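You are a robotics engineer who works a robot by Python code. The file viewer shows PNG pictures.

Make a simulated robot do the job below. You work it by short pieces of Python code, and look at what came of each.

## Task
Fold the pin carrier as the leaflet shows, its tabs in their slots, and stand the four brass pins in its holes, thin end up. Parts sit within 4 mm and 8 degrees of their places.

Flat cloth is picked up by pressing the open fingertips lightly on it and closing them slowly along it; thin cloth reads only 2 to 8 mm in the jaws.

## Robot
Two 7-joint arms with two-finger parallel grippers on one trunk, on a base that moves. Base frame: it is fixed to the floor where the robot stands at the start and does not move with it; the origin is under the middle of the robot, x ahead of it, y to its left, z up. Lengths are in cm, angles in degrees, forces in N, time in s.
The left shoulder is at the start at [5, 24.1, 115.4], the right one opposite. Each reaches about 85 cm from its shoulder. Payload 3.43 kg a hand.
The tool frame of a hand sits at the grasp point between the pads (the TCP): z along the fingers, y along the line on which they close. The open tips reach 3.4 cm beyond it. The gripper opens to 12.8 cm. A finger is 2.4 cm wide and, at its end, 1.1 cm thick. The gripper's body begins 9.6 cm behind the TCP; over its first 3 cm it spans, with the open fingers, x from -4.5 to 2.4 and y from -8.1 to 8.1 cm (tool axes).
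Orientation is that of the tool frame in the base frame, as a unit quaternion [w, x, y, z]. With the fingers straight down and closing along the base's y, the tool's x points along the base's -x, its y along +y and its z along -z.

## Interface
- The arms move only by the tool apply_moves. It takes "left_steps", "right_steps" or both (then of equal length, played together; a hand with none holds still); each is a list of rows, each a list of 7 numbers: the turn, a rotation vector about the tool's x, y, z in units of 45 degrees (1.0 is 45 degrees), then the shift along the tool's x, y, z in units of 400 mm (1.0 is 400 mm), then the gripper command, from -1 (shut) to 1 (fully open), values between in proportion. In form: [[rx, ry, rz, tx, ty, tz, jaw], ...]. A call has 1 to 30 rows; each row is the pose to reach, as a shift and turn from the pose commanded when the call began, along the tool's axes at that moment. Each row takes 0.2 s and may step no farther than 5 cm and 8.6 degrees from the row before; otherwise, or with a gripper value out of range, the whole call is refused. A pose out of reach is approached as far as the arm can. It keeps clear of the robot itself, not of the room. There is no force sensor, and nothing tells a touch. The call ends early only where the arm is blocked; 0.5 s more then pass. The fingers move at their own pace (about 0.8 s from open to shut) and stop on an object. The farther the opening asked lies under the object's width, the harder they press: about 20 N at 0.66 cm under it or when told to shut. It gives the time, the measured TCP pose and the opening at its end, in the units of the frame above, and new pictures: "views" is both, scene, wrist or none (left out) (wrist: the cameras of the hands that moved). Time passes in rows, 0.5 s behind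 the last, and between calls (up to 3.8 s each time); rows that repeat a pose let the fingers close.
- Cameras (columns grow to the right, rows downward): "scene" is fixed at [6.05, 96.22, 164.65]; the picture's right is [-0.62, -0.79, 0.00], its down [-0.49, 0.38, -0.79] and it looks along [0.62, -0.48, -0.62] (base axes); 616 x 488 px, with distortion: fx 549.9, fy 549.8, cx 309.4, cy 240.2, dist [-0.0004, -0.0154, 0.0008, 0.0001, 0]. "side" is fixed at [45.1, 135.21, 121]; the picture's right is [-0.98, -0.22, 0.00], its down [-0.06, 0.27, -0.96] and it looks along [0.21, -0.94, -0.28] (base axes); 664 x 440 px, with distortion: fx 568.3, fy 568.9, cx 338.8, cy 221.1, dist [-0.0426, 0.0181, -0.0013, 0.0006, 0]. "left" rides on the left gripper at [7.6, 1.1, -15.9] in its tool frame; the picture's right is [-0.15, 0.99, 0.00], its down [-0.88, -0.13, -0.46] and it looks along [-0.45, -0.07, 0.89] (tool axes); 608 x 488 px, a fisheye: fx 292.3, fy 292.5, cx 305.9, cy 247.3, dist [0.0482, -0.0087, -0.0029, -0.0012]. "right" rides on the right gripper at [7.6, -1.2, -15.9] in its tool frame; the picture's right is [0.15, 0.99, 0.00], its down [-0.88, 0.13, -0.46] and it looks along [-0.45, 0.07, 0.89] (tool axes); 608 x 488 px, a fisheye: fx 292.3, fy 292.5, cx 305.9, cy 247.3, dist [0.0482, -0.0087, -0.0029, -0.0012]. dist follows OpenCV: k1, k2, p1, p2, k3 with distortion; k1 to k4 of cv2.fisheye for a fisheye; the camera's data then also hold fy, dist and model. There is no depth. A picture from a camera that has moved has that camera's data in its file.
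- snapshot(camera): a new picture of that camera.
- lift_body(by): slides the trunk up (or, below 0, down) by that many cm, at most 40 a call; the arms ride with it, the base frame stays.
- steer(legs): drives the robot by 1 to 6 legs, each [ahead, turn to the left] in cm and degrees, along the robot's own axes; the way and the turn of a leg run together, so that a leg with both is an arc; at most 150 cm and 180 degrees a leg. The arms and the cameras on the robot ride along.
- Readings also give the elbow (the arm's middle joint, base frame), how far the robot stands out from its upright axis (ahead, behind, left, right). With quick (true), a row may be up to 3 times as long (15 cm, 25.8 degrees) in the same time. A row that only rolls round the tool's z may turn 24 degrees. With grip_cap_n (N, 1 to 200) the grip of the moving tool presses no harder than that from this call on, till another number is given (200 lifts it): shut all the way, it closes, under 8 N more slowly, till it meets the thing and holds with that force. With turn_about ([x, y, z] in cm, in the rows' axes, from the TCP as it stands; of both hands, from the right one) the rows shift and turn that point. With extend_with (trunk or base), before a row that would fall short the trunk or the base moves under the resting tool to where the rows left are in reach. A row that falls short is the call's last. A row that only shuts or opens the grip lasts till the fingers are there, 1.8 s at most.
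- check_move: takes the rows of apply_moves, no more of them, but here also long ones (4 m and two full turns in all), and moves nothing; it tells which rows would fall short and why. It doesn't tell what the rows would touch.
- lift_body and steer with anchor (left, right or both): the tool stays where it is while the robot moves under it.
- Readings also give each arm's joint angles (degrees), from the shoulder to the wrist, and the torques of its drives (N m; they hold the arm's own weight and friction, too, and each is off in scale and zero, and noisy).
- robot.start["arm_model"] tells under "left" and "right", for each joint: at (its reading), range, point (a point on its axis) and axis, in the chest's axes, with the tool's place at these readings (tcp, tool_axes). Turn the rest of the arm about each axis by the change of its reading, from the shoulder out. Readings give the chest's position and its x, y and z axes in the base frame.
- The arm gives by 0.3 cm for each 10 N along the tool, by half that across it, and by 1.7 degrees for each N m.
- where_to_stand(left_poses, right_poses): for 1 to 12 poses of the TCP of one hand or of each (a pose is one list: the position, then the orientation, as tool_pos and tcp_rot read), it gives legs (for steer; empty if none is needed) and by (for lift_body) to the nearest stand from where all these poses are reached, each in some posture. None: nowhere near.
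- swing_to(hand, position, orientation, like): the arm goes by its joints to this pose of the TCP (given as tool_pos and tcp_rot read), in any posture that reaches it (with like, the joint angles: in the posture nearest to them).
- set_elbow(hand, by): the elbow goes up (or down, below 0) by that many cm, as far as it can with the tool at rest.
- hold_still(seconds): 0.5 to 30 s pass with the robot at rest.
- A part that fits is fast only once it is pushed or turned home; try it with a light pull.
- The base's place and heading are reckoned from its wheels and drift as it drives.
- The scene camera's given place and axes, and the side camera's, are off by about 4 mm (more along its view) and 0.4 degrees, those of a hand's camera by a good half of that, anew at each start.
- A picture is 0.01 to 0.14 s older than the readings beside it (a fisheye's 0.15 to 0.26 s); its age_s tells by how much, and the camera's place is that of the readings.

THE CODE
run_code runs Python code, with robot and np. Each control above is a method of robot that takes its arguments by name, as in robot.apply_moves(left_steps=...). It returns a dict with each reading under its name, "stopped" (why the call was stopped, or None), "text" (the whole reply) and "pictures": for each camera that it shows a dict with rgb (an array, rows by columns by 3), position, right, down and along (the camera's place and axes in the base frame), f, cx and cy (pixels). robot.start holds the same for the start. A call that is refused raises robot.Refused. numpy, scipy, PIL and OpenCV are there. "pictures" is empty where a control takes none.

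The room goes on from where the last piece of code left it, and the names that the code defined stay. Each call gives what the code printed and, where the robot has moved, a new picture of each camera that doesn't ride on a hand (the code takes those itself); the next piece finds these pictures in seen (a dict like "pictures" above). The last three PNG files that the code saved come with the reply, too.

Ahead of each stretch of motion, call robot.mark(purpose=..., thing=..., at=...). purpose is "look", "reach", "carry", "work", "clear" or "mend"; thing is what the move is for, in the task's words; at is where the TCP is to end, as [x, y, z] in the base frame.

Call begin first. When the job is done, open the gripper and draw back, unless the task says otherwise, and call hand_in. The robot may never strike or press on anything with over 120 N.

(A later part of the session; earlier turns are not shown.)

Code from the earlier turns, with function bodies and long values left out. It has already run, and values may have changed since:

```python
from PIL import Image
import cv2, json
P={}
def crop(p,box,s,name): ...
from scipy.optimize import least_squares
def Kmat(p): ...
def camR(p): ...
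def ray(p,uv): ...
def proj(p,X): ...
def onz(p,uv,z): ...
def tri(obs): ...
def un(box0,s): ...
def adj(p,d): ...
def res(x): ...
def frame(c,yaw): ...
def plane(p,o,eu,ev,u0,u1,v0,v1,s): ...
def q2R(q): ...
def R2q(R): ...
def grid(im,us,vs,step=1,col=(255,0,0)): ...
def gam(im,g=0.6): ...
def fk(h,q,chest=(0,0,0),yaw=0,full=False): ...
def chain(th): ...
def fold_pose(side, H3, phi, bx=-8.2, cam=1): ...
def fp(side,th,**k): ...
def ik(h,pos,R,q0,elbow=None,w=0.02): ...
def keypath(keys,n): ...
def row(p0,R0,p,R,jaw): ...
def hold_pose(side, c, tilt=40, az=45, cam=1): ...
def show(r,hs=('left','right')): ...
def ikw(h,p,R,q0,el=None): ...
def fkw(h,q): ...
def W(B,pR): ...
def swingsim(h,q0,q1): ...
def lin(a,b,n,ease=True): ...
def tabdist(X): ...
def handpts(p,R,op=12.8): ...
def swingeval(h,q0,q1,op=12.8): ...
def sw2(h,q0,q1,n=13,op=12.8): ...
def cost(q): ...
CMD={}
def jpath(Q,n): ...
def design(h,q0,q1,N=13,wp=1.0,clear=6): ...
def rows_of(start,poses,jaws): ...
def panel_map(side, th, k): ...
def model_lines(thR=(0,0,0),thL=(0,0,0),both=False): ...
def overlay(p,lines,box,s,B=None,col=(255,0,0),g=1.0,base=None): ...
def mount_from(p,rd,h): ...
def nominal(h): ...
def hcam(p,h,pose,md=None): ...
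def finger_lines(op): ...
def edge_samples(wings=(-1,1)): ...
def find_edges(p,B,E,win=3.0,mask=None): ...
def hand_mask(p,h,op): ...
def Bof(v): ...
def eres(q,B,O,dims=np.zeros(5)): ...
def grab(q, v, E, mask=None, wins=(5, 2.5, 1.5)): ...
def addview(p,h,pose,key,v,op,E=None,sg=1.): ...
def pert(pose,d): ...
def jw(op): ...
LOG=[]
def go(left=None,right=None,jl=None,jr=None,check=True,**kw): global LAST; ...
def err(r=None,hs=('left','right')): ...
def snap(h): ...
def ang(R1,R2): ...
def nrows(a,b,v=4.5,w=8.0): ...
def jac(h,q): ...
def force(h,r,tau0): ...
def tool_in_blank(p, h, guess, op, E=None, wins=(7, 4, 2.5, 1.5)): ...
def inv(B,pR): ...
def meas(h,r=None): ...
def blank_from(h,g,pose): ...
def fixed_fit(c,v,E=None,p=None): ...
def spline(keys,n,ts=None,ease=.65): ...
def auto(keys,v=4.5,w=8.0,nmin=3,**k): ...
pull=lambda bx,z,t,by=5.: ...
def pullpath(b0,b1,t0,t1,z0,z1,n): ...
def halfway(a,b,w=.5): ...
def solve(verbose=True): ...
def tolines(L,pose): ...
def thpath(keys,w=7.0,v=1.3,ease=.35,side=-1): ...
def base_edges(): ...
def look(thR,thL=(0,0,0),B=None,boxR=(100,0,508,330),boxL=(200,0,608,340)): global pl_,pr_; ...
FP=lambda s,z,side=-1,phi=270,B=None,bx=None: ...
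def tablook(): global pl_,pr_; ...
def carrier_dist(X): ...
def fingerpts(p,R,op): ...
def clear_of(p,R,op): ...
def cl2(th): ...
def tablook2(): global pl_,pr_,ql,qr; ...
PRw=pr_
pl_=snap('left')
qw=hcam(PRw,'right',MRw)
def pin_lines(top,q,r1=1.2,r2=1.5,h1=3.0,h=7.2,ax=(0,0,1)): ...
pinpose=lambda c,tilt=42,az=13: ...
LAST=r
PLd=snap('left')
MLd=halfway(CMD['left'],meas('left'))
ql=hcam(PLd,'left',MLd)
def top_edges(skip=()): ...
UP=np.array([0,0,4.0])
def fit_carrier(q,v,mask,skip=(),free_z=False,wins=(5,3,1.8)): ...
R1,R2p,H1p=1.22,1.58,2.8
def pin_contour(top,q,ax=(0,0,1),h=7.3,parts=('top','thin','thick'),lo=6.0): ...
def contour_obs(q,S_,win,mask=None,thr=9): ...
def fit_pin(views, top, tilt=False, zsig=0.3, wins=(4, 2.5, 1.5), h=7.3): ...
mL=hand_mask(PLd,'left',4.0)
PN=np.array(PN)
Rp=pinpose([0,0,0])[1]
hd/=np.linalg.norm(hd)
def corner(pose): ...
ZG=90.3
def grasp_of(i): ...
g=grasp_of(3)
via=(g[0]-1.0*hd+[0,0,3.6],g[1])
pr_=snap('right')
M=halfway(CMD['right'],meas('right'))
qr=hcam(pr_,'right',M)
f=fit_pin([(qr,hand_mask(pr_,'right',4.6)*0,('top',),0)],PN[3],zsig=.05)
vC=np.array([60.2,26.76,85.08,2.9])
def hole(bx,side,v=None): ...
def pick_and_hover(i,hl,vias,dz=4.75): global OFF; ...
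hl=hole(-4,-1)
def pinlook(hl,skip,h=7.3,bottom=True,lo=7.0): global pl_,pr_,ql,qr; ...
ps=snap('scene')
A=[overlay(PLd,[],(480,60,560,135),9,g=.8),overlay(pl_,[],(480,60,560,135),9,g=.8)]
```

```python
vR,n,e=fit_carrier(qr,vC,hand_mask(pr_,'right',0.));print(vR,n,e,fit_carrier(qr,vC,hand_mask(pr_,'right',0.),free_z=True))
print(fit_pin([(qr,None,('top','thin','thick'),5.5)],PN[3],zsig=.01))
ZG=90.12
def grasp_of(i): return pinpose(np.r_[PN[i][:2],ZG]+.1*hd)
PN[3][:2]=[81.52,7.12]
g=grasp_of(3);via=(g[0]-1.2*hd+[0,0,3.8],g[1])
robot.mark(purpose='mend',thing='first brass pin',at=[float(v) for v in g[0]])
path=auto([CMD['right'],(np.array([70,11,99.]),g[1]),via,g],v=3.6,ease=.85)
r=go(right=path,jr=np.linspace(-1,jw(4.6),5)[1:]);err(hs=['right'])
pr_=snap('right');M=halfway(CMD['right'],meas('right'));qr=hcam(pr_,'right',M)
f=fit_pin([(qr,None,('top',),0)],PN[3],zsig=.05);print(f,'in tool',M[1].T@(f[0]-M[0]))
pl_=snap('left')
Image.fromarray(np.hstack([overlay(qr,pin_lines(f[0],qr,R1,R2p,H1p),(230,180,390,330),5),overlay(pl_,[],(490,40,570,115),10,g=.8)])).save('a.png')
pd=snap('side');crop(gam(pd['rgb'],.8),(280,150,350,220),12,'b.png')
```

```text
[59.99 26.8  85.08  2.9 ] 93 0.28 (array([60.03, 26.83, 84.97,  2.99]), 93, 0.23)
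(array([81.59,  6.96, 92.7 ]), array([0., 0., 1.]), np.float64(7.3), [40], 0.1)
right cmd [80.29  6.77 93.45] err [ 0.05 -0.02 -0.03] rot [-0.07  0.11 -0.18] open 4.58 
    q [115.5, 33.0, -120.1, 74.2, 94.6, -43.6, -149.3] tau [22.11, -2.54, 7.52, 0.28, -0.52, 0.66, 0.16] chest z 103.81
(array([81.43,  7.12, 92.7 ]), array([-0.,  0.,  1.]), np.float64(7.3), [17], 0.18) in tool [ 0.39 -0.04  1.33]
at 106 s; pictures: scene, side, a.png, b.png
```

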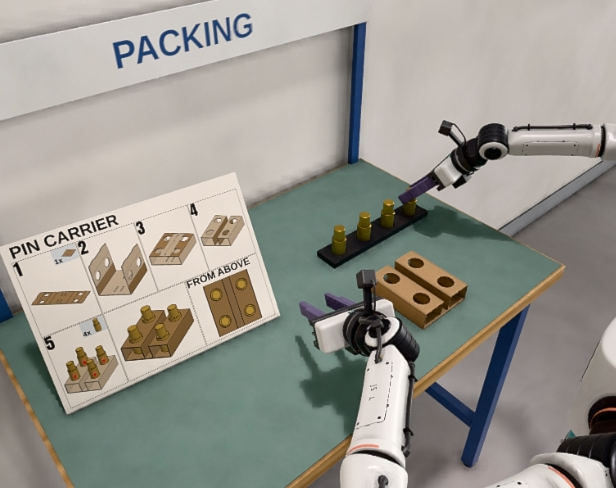

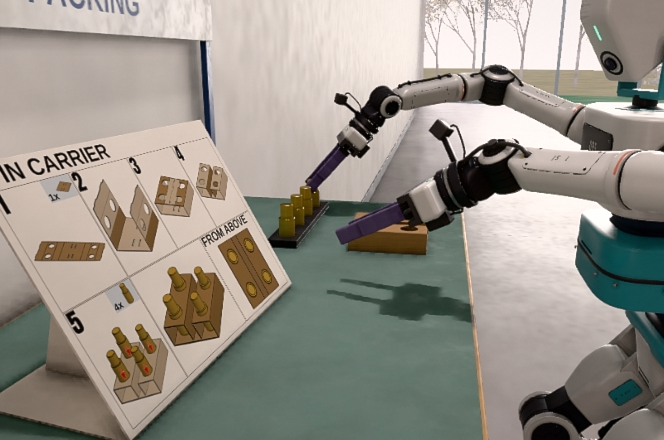

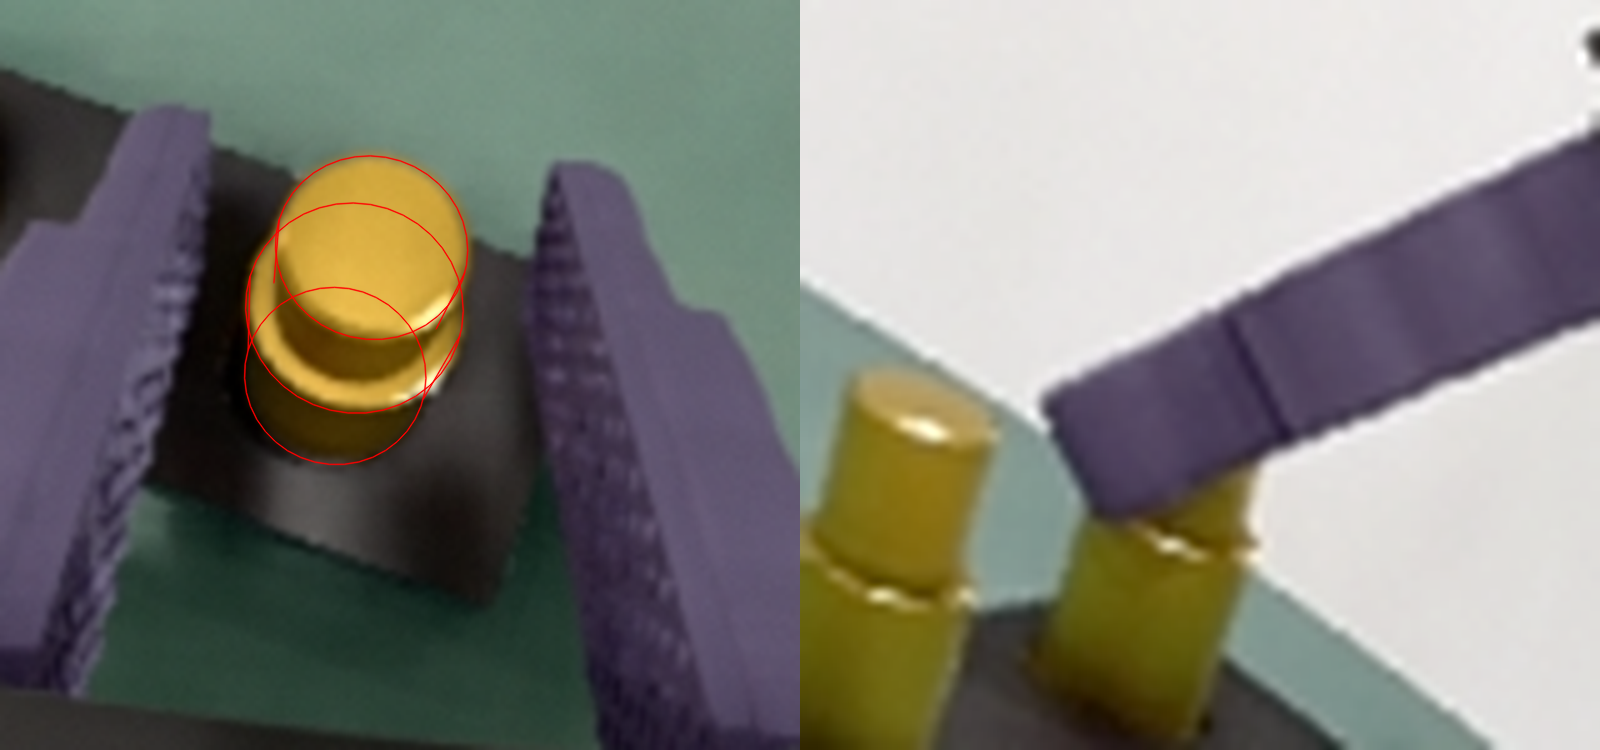

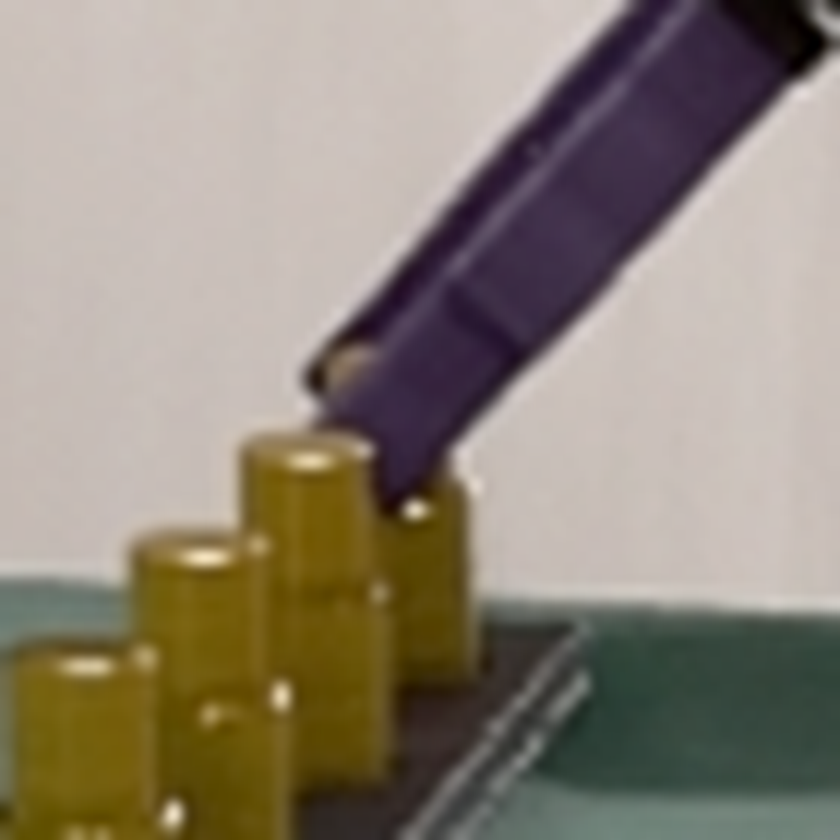

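```python
g=CMD['right'];t0=np.array(LAST['right_joint torques'])
robot.mark(purpose='mend',thing='first brass pin',at=[float(v) for v in g[0]+[0,0,2.2]])
r=go(right=[g],jr=-1);err(hs=['right']);print(force('right',r,t0))
pa=snap('right');la=snap('left')
r=go(right=lin(g,(g[0]+[0,0,1.0],g[1]),5));err(hs=['right']);print(force('right',r,t0))
pb=snap('right');lb=snap('left')
Image.fromarray(np.hstack([overlay(p,[],(240,180,380,330),5,g=.8) for p in(pa,pb)])).save('a.png')
Image.fromarray(np.hstack([overlay(p,[],(490,40,570,115),9,g=.8) for p in(la,lb)])).save('b.png')
```

```text
right cmd [80.29  6.77 93.45] err [ 0.05 -0.02 -0.03] rot [-0.07  0.11 -0.18] open 2.41 
    q [115.5, 33.0, -120.1, 74.3, 94.5, -43.5, -149.2] tau [21.73, -2.01, 7.56, 0.53, -0.23, 0.58, 0.07] chest z 103.8
[-1.31  0.17 -0.05]
right cmd [80.29  6.77 94.45] err [ 0.14 -0.05 -0.04] rot [-0.19  0.2  -0.22] open 2.43 
    q [116.5, 32.7, -120.4, 73.8, 96.0, -44.2, -150.1] tau [26.92, -2.16, 9.18, -0.9, -0.77, 1.1, 0.19] chest z 103.96
[-2.66 -1.41  6.92]
at 108 s; pictures: scene, side, a.png, b.png
```

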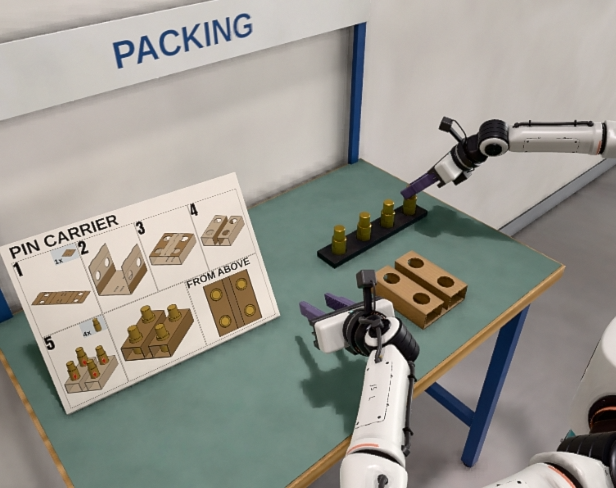

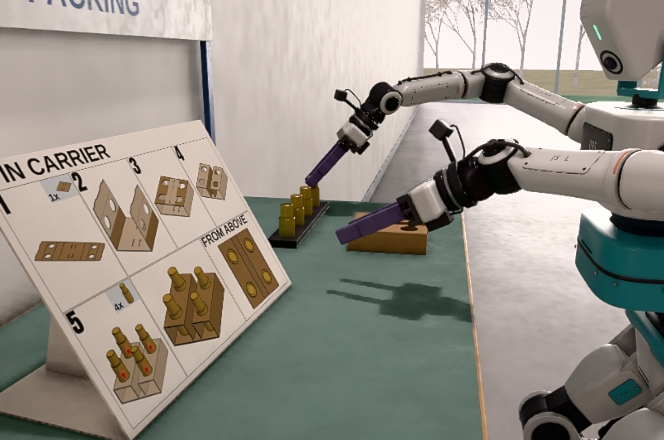

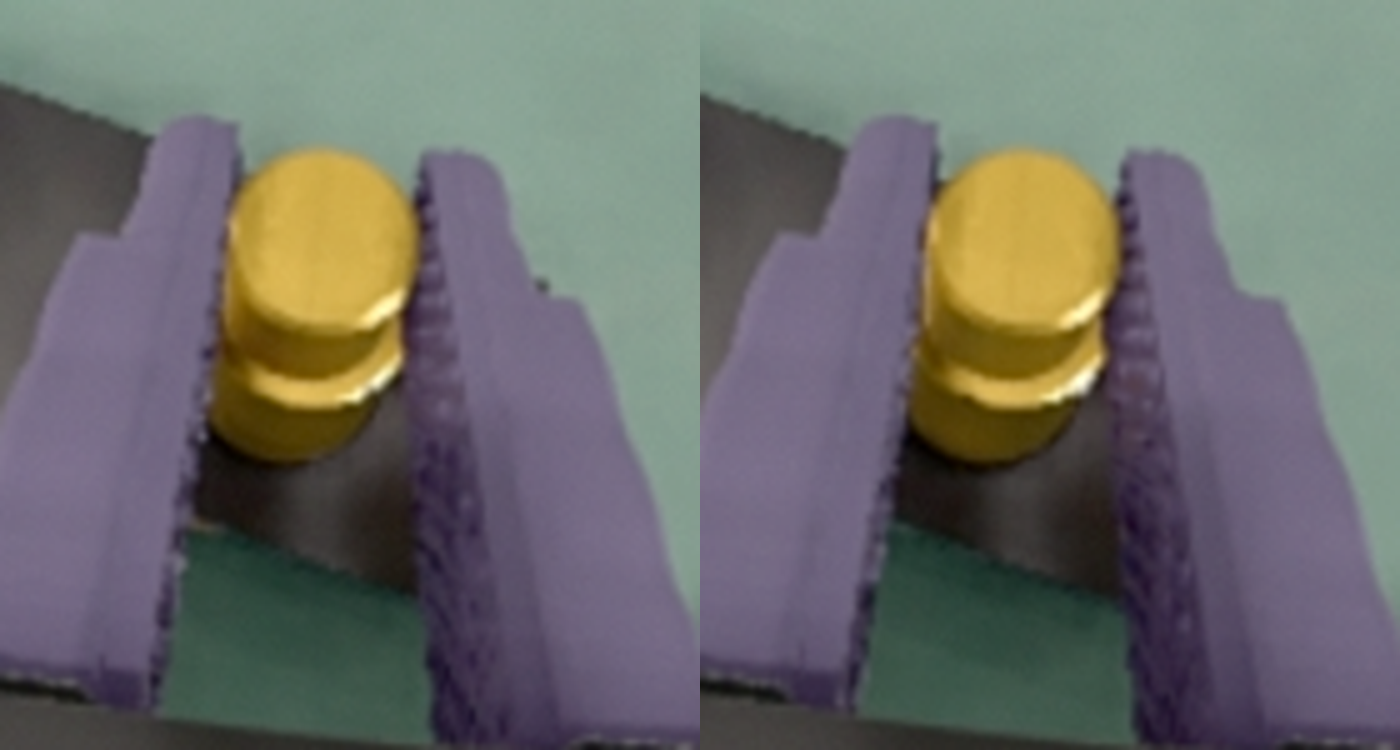

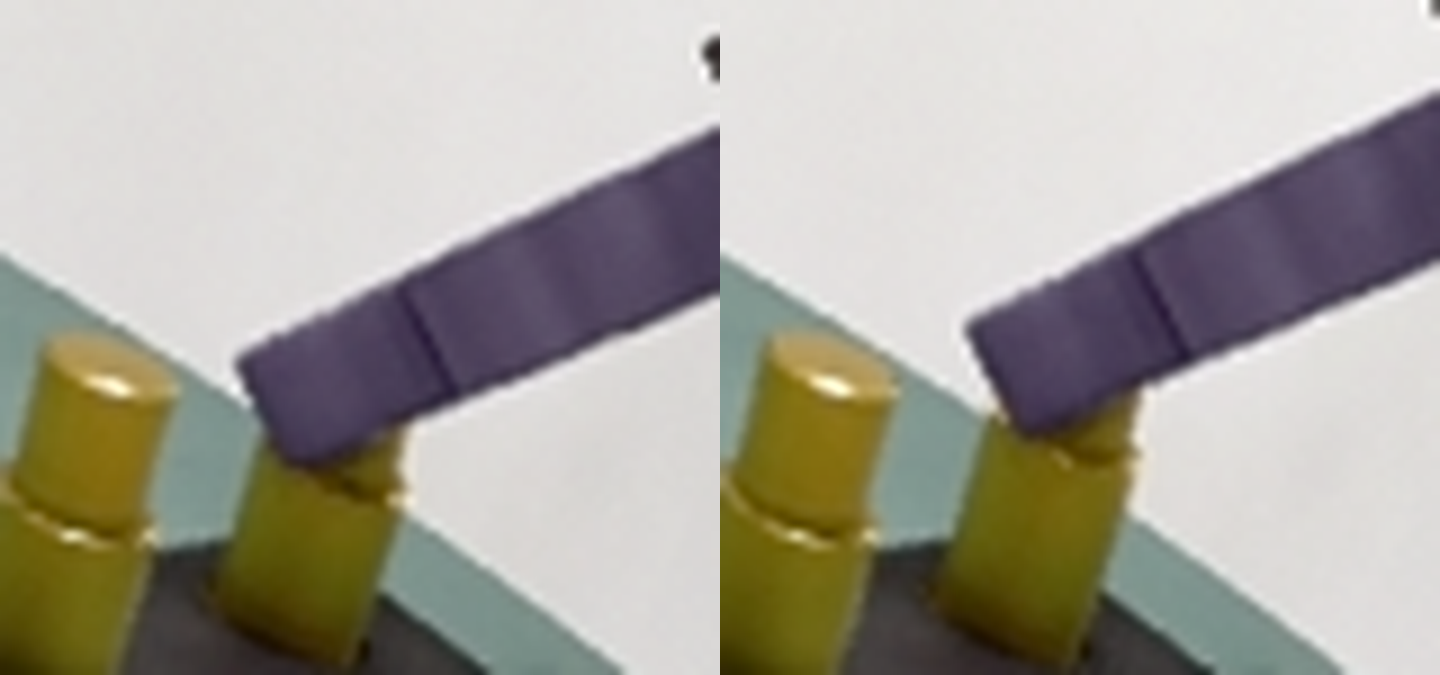

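```python
OFF=g[0]-np.r_[81.43,7.12,92.7]
robot.mark(purpose='carry',thing='first brass pin',at=[float(v) for v in g[0]+[0,0,3.2]])
r=go(right=lin(CMD['right'],(g[0]+[0,0,3.2],g[1]),5));err(hs=['right']);print(force('right',r,t0))
pb=snap('right');lb=snap('left');Mb=halfway(CMD['right'],meas('right'))
Image.fromarray(np.hstack([overlay(pb,[],(240,180,380,330),5,g=.8),overlay(lb,[],(490,35,570,110),10,g=.8)])).save('a.png')
crop(gam(snap('side')['rgb'],.8),(280,150,350,220),12,'b.png')
```

```text
right cmd [80.29  6.77 96.65] err [ 0.12 -0.17  0.09] rot [-0.19  0.2  -0.22] open 2.43 
    q [117.7, 32.7, -118.6, 72.7, 97.3, -47.0, -152.0] tau [25.64, -2.77, 9.49, -1.29, -0.62, 1.13, 0.09] chest z 103.96
[-1.46 -0.73  5.74]
at 110 s; pictures: scene, side, a.png, b.png
```

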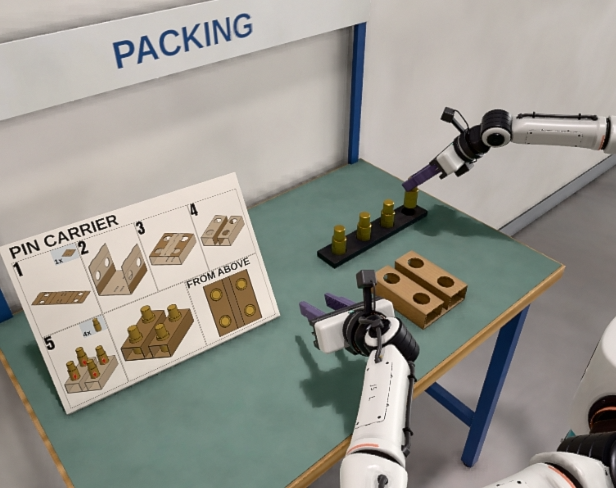

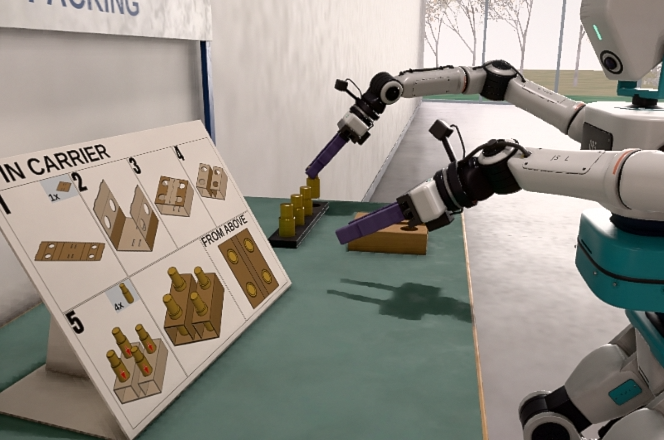

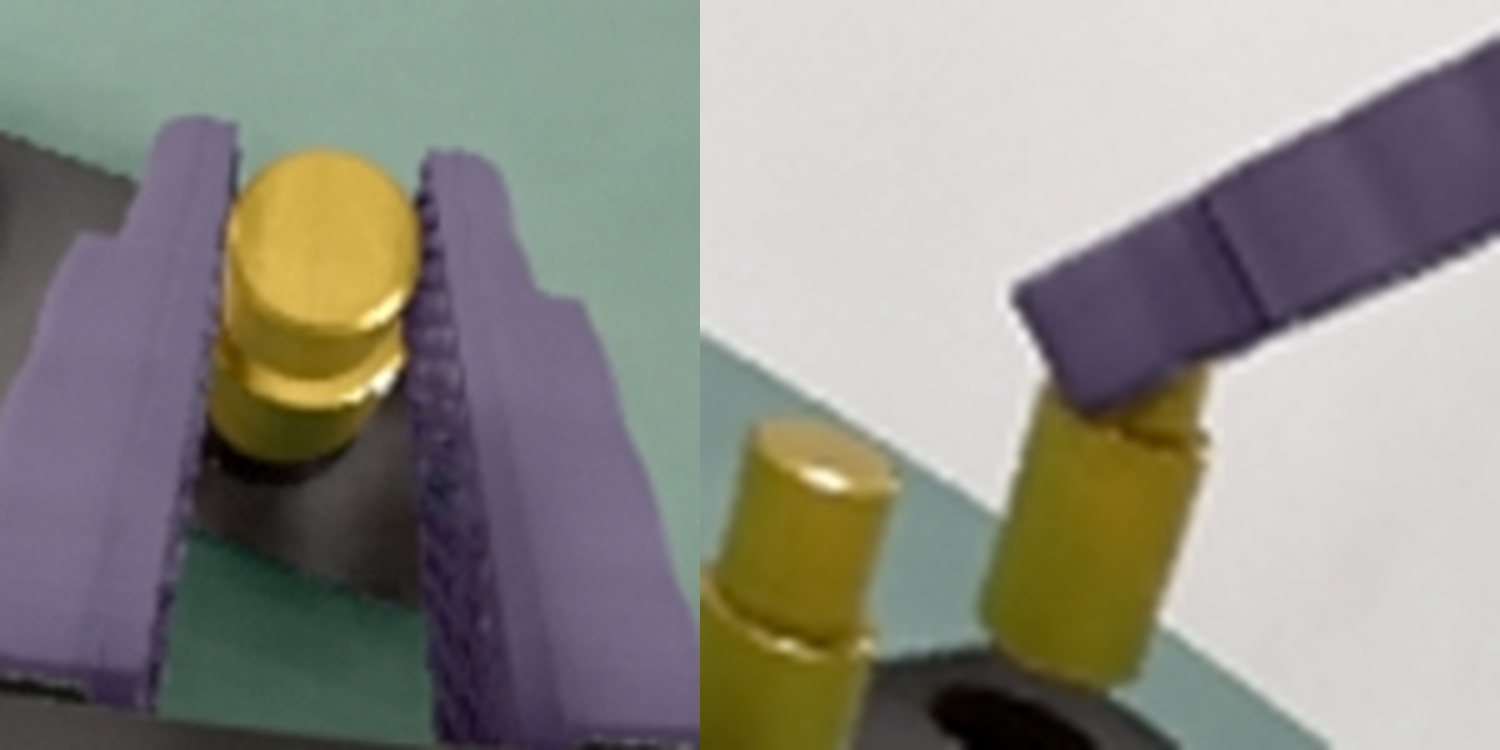

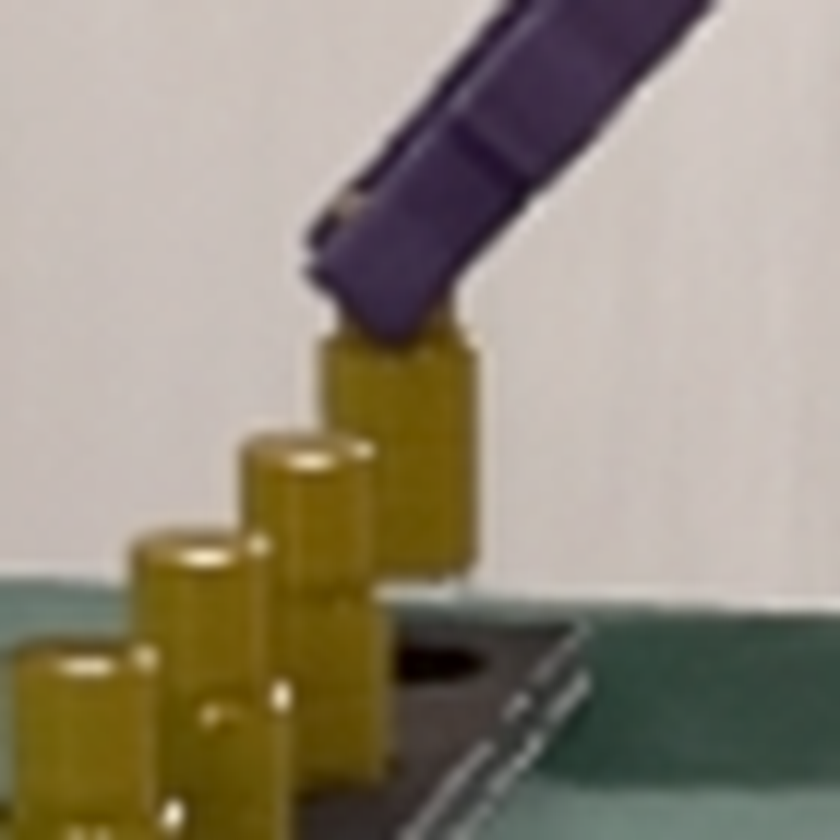

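```python
PH=7.5
vC=np.array([60.03,26.82,85.08,2.9])
at=lambda x,y,z:(np.array([x,y,92.7+z])+OFF,Rp)
hl=hole(-4,-1)
path=auto([CMD['right'],at(77,10,5.6),at(59.5,21,5.7),at(hl[0],hl[1],4.7)],v=2.8,ease=.8)
robot.mark(purpose='carry',thing='first brass pin',at=[float(v) for v in path[-1][0]])
r=go(right=path);err(hs=['right']);print(len(path))
top=pinlook(hl,(),h=PH)
```

```text
right cmd [55.09 22.39 98.15] err [ 0.12 -0.17  0.18] rot [-0.22  0.09 -0.12] open 2.43 
    q [140.3, 24.2, -116.0, 121.9, 84.2, -58.3, -92.5] tau [15.82, 1.7, 7.39, -2.28, -1.52, 0.15, 0.04] chest z 103.98
16
at 113 s; pictures: scene, side, a.png, b.png
```

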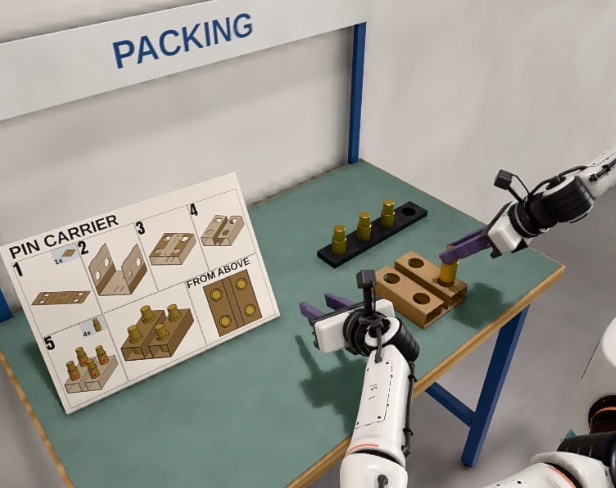

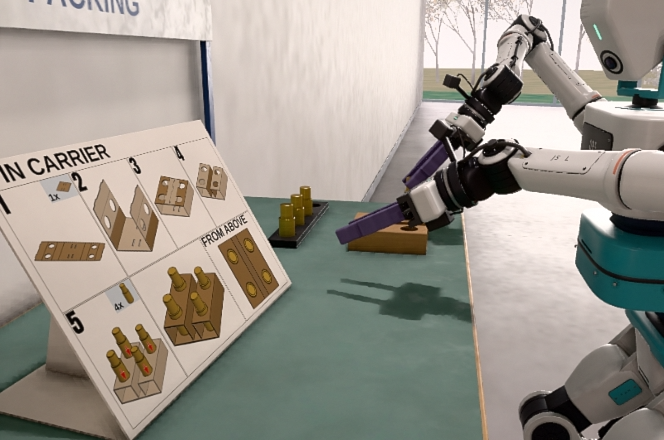

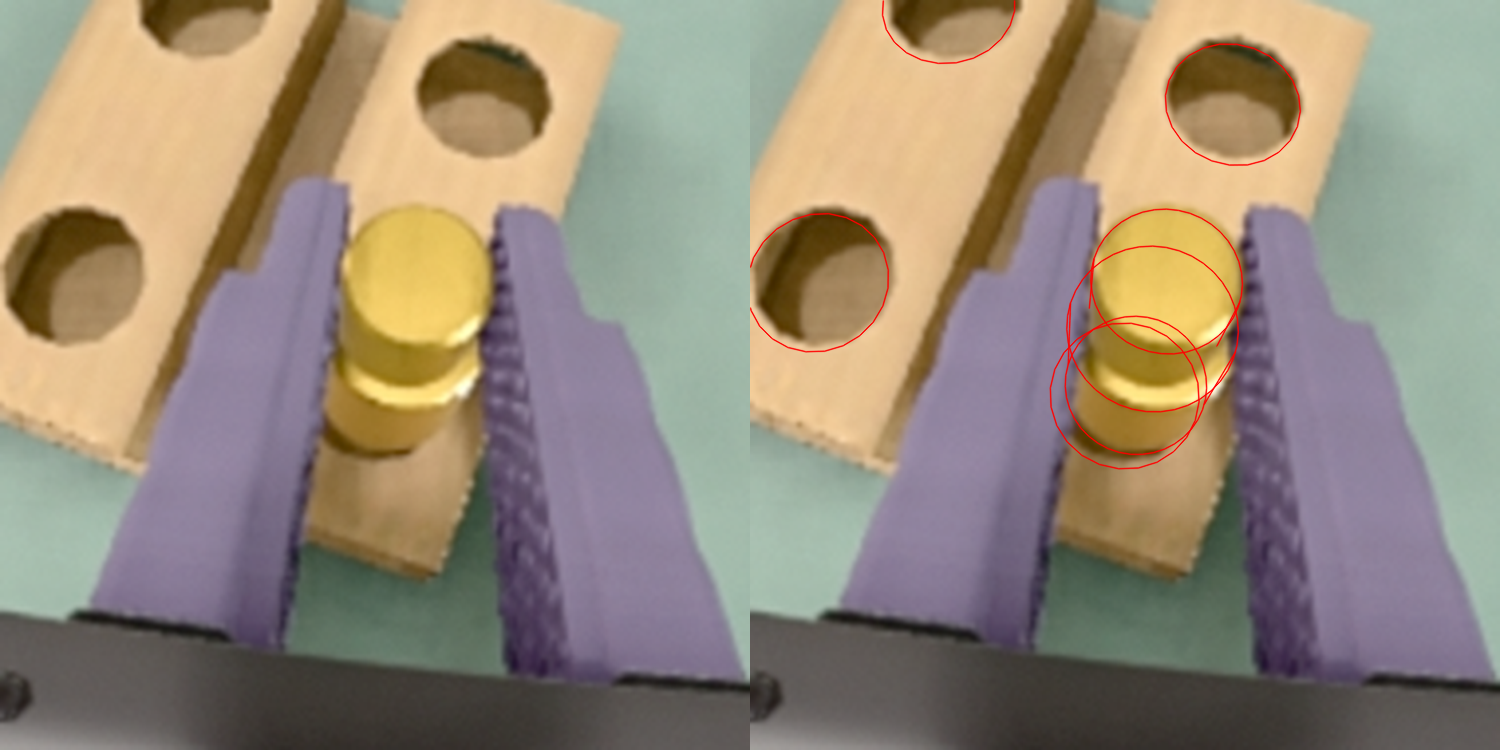

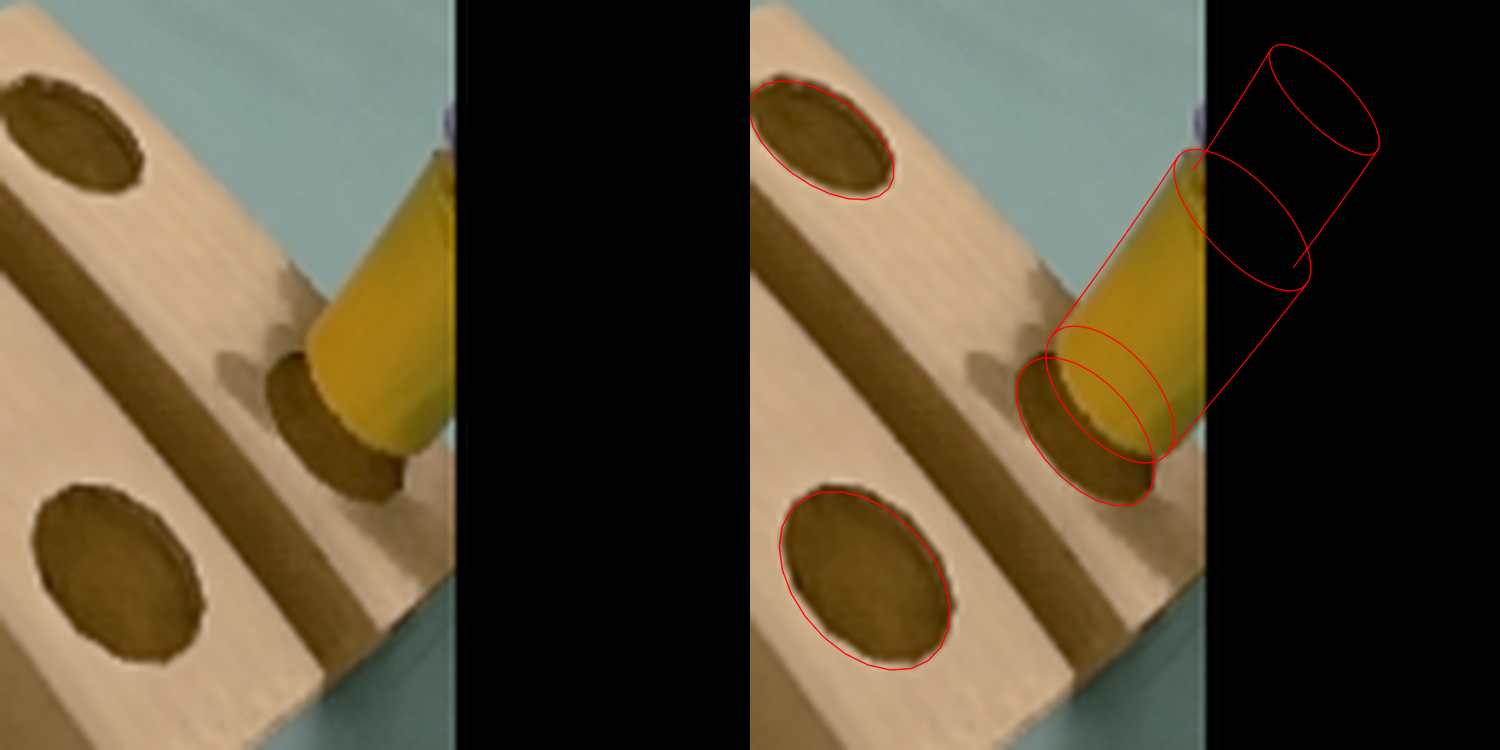

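```python
def pin_mask(q,top,grow=3):
    m=np.zeros(np.asarray(q['rgb']).shape[:2],np.uint8)
    cv2.fillConvexPoly(m,cv2.convexHull(proj(q,np.vstack(pin_lines(top,q,R1,R2p,H1p,PH))).astype(np.int32)),1)
    return cv2.dilate(m,np.ones((2*grow+1,)*2,np.uint8))
def in_carrier(q,v):
    B=Bof(v);q=dict(q);A=camR(q)@B[1];q['position']=B[1].T@(q['position']-B[0]);q['right'],q['down'],q['along']=A;return q
PLACED=[]
def relative(bx,side,save=True):
    pr_=snap('right');pl_=snap('left');M=halfway(CMD['right'],meas('right'));top=M[0]-OFF
    Q=[];ms=[]
    for h,p,pose,op in(('right',pr_,M,2.45),('left',pl_,MLd,4.05)):
        q=hcam(p,h,pose);m=hand_mask(p,h,op)|pin_mask(q,top)
        for b,s in PLACED: m|=pin_mask(q,hole(b,s)+[0,0,3.5])
        v,n,e=fit_carrier(q,vC,m,skip=PLACED,free_z=True,wins=(4,2.5,1.5));print(h,'carrier',v,n,e);Q.append(in_carrier(q,v))
        if h=='right':t0_=inv(Bof(v),(top,Rp))[0];vr=v
    # fingers' inner faces hide the pin's flanks in the right picture
    mr=cv2.erode(hand_mask(pr_,'right',2.45),np.ones((7,7),np.uint8))
    ml=np.zeros_like(mr);cv2.fillConvexPoly(ml,cv2.convexHull(proj(Q[1],(fingerpts(*M,2.45)-Bof(vr)[0])@Bof(vr)[1]).astype(np.int32)),1);ml=cv2.dilate(ml,np.ones((5,5),np.uint8))
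    a=fit_pin([(Q[0],mr,('top','bottom'),0)],t0_,tilt=True,zsig=.05,h=PH-.18,wins=(3,2,1.5))
    b=fit_pin([(Q[0],mr,('top','bottom'),0),(Q[1],ml,('thick','bottom'),7.0)],t0_,tilt=True,zsig=.15,h=PH-.18,wins=(3,2,1.5))
    H=np.array([bx,side*3.88,4.11]);out=[]
    for f in(a,b):
        bot=f[0]-f[1]*PH;out.append(bot-H);print('bottom-hole',bot-H,'tilt deg',np.degrees(f[1][:2]),'h',round(f[2],2),f[3:])
    ims=[]
    for q,w in((Q[0],60),(Q[1],50)):
        c=proj(q,H+[0,0,2]).astype(int);box=(int(c[0]-w),int(c[1]-w),int(c[0]+w),int(c[1]+w));an=np.linspace(0,6.29,40)
        L=pin_lines(b[0],q,R1,R2p,H1p,b[2],b[1]/np.linalg.norm(b[1]))+[H+1.72*np.c_[np.cos(an),np.sin(an),0*an]]
        ims.append(overlay(q,L,box,360/w,g=.75))
    if save: Image.fromarray(np.hstack(ims)).save('a.png')
    return Bof(vr)[1]@out[0],Bof(vr)[1]@out[1],vr
da,db,vr=relative(-4,-1)
```

```text
right carrier [60.19 26.9  84.95  2.92] 96 0.28
left carrier [60.08 26.82 85.21  2.87] 93 0.2
bottom-hole [-0.41  0.01  0.94] tilt deg [ 3.63 -1.27] h 7.27 ([19], 0.18)
bottom-hole [-0.05 -0.19  0.96] tilt deg [0.55 0.43] h 7.48 ([17, 27], 0.11)
at 113 s; pictures: a.png
```

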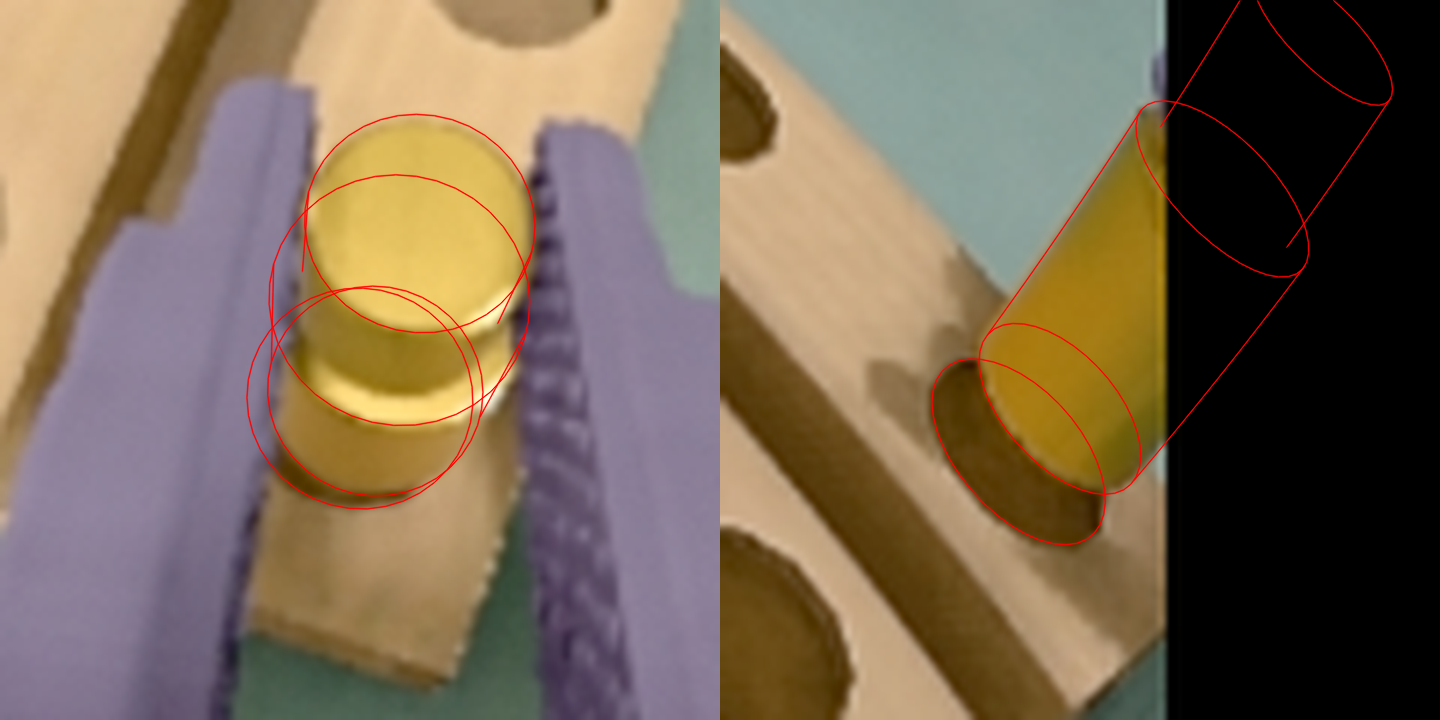

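```python
def fit_shape(views):
    Os=[]
    for q,m in views:
        v,n,e=fit_carrier(q,vC,m,free_z=True);Os.append((q,v,find_edges(q,frame(v[:3]+UP,v[3]),top_edges(),1.8,m)))
    def r(x):
        out=[]
        for i,(q,v,O) in enumerate(Os):
            d=x[4+4*i:8+4*i];O=O.copy();hl_=O[:,4]==3
            O[hl_,1]+=np.sign(O[hl_,1])*x[0];O[hl_,0]+=np.sign(O[hl_,0])*x[3]
            out.append(eres(q,frame(v[:3]+UP+d[:3],v[3]+d[3]),O,np.array([x[2],0,0,x[1],0])))
        return np.concatenate(out)
    o=least_squares(r,np.zeros(4+4*len(Os)),loss='cauchy',f_scale=.5);print(o.x.round(3),np.median(abs(o.fun)));return o.x
M=halfway(CMD['right'],meas('right'));q=hcam(pr_,'right',M);m=hand_mask(pr_,'right',2.45)|pin_mask(q,M[0]-OFF)
fit_shape([(q,m)]);fit_shape([(hcam(PLd,'left',MLd),mL)]);x=fit_shape([(q,m),(hcam(PLd,'left',MLd),mL),(qw,hand_mask(PRw,'right',4.6))])
v,n,e=fit_carrier(q,vC,m,free_z=True)
im,us,vs=plane(in_carrier(q,v),[0,0,4.11],[0,-1,0],[-1,0,0],-7.5,7.5,-8.5,8.5,65)
Image.fromarray(grid(im,us,vs)).save('b.png')
```

```text
[-0.02 -0.03  0.09  0.04  0.09  0.07 -0.24 -0.13] 0.1505010500054793
[ 0.04 -0.07  0.18  0.1   0.22 -0.58 -0.48 -0.02] 0.10947144420443428
[ 0.01 -0.04  0.15  0.08  0.18  0.12 -0.48 -0.14  0.17 -0.44 -0.36 -0.02  0.1   0.31 -0.52  0.03] 0.13647214909940622
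at 113 s; pictures: b.png
```

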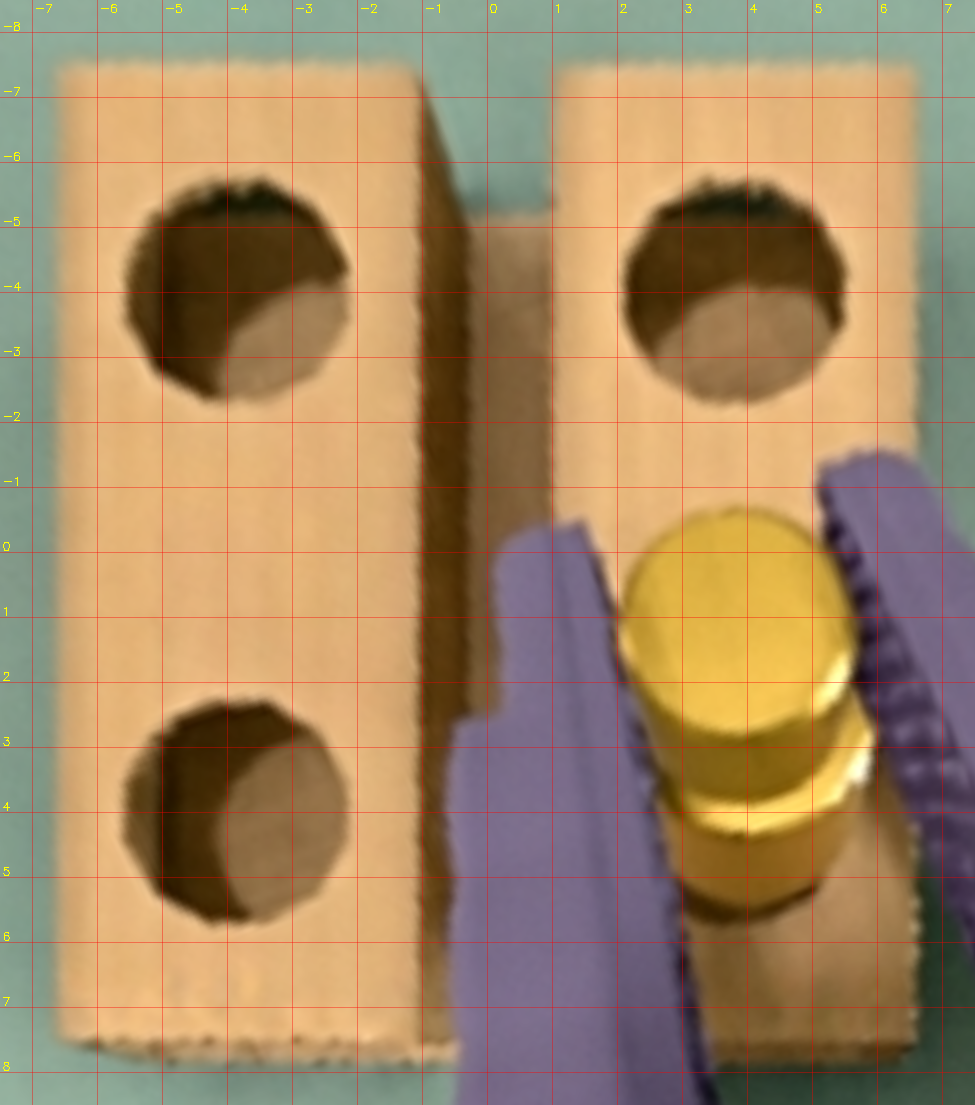

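```python
HY=3.84
def hole(bx,side,v=None):
    B=Bof(vC if v is None else v);return B[0]+B[1]@[bx,side*HY,4.11]
def top_edges(skip=()):
    E=[]
    for side in(-1,1):
        for bx in(-4,4):
            if (bx,side) in skip: continue
            for a in np.arange(0,6.28,np.pi/12): E.append((bx+1.72*np.cos(a),side*HY+1.72*np.sin(a),-np.cos(a),-np.sin(a),3))
        for bx in(-7.5,7.5):
            for y in np.arange(1.8,6.1,.7):E.append((bx,side*y,np.sign(bx),0,0))
    return np.array(E)
def enter(corr,down):
    global tH,eH
    c=CMD['right'];tH=np.array(LAST['right_joint torques']);eH=meas('right')[0]-c[0]
    p1=c[0]+[corr[0],corr[1],0]
    robot.mark(purpose='carry',thing='brass pin into its hole',at=[float(v) for v in p1-[0,0,4.8]])
    r=go(right=[(p1-[0,0,.05],Rp)]+[(p1-[0,0,down*s],Rp) for s in(.2,.45,.75,1)]);err(hs=['right'])
    F=force('right',r,tH);print('F',F,'dz',(meas('right')[0]-CMD['right'][0]-eH)[2]);return F
def closeup(hl,name='b.png'):
    ims=[]
    for h,pose,w in(('right',meas('right'),60),('left',MLd,50)):
        q=hcam(snap(h),h,pose);c=proj(q,hl+[0,0,1.5]).astype(int);ims.append(overlay(q,[],(int(c[0]-w),int(c[1]-w),int(c[0]+w),int(c[1]+w)),360/w,g=.75))
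    Image.fromarray(np.hstack(ims)).save(name)
Rp=CMD['right'][1]
F=enter([.05,.24],1.5);closeup(hl)
```

```text
right cmd [55.14 22.63 96.65] err [ 0.11 -0.06  0.08] rot [-0.11  0.1  -0.08] open 2.43 
    q [139.2, 22.7, -117.5, 122.6, 81.2, -57.1, -89.3] tau [17.17, 2.63, 7.19, -1.42, -1.55, 0.03, 0.1] chest z 103.99
F [-2.36 -1.52  2.01] dz -0.09999999999999432
at 115 s; pictures: scene, side, b.png
```

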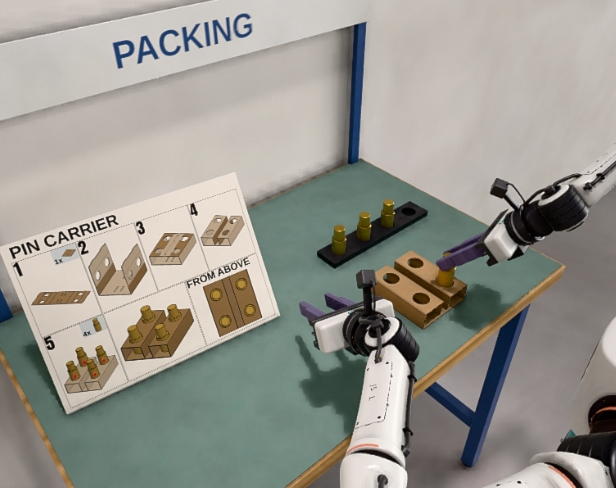

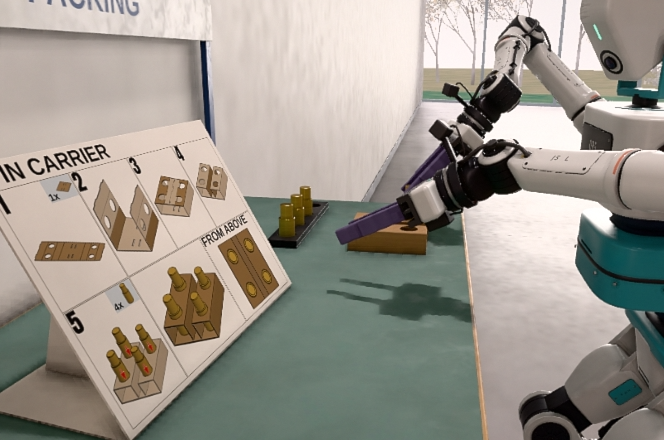

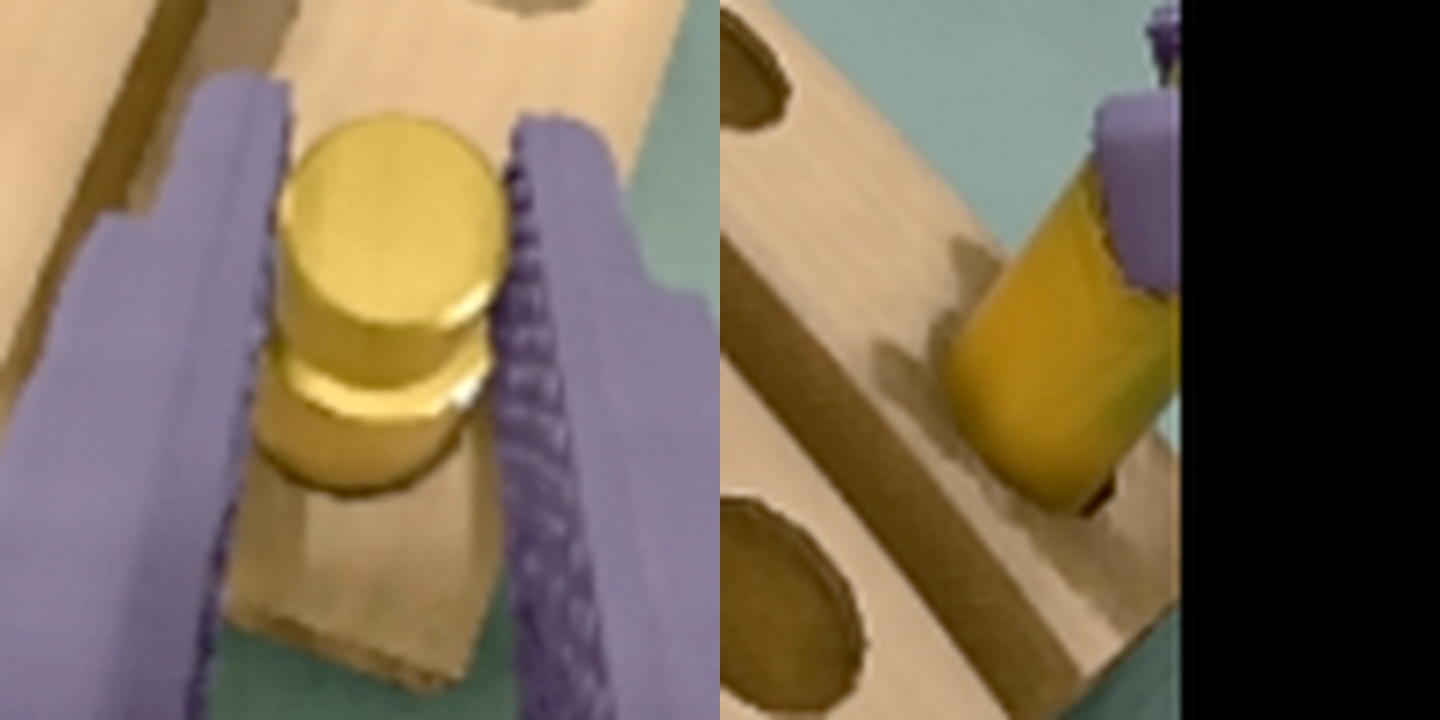

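```python
def seat(down):
    c=CMD['right'];r=go(right=lin(c,(c[0]-[0,0,down],Rp),7));err(hs=['right'])
    F=force('right',r,tH);print('F',F,'dz',(meas('right')[0]-CMD['right'][0]-eH)[2],'cmd top z',(CMD['right'][0]-OFF)[2]);return F
F=seat(3.45);closeup(hl)
```

```text
right cmd [55.14 22.63 93.2 ] err [0.17 0.04 0.23] rot [-0.16 -0.06 -0.22] open 2.43 
    q [135.5, 21.3, -119.8, 124.6, 73.7, -56.5, -83.2] tau [15.25, 1.32, 6.76, -0.4, -1.25, 0.09, 0.18] chest z 103.99
F [-2.8  -1.28 -0.62] dz 0.05000000000001137 cmd top z 92.45
at 116 s; pictures: scene, side, b.png
```

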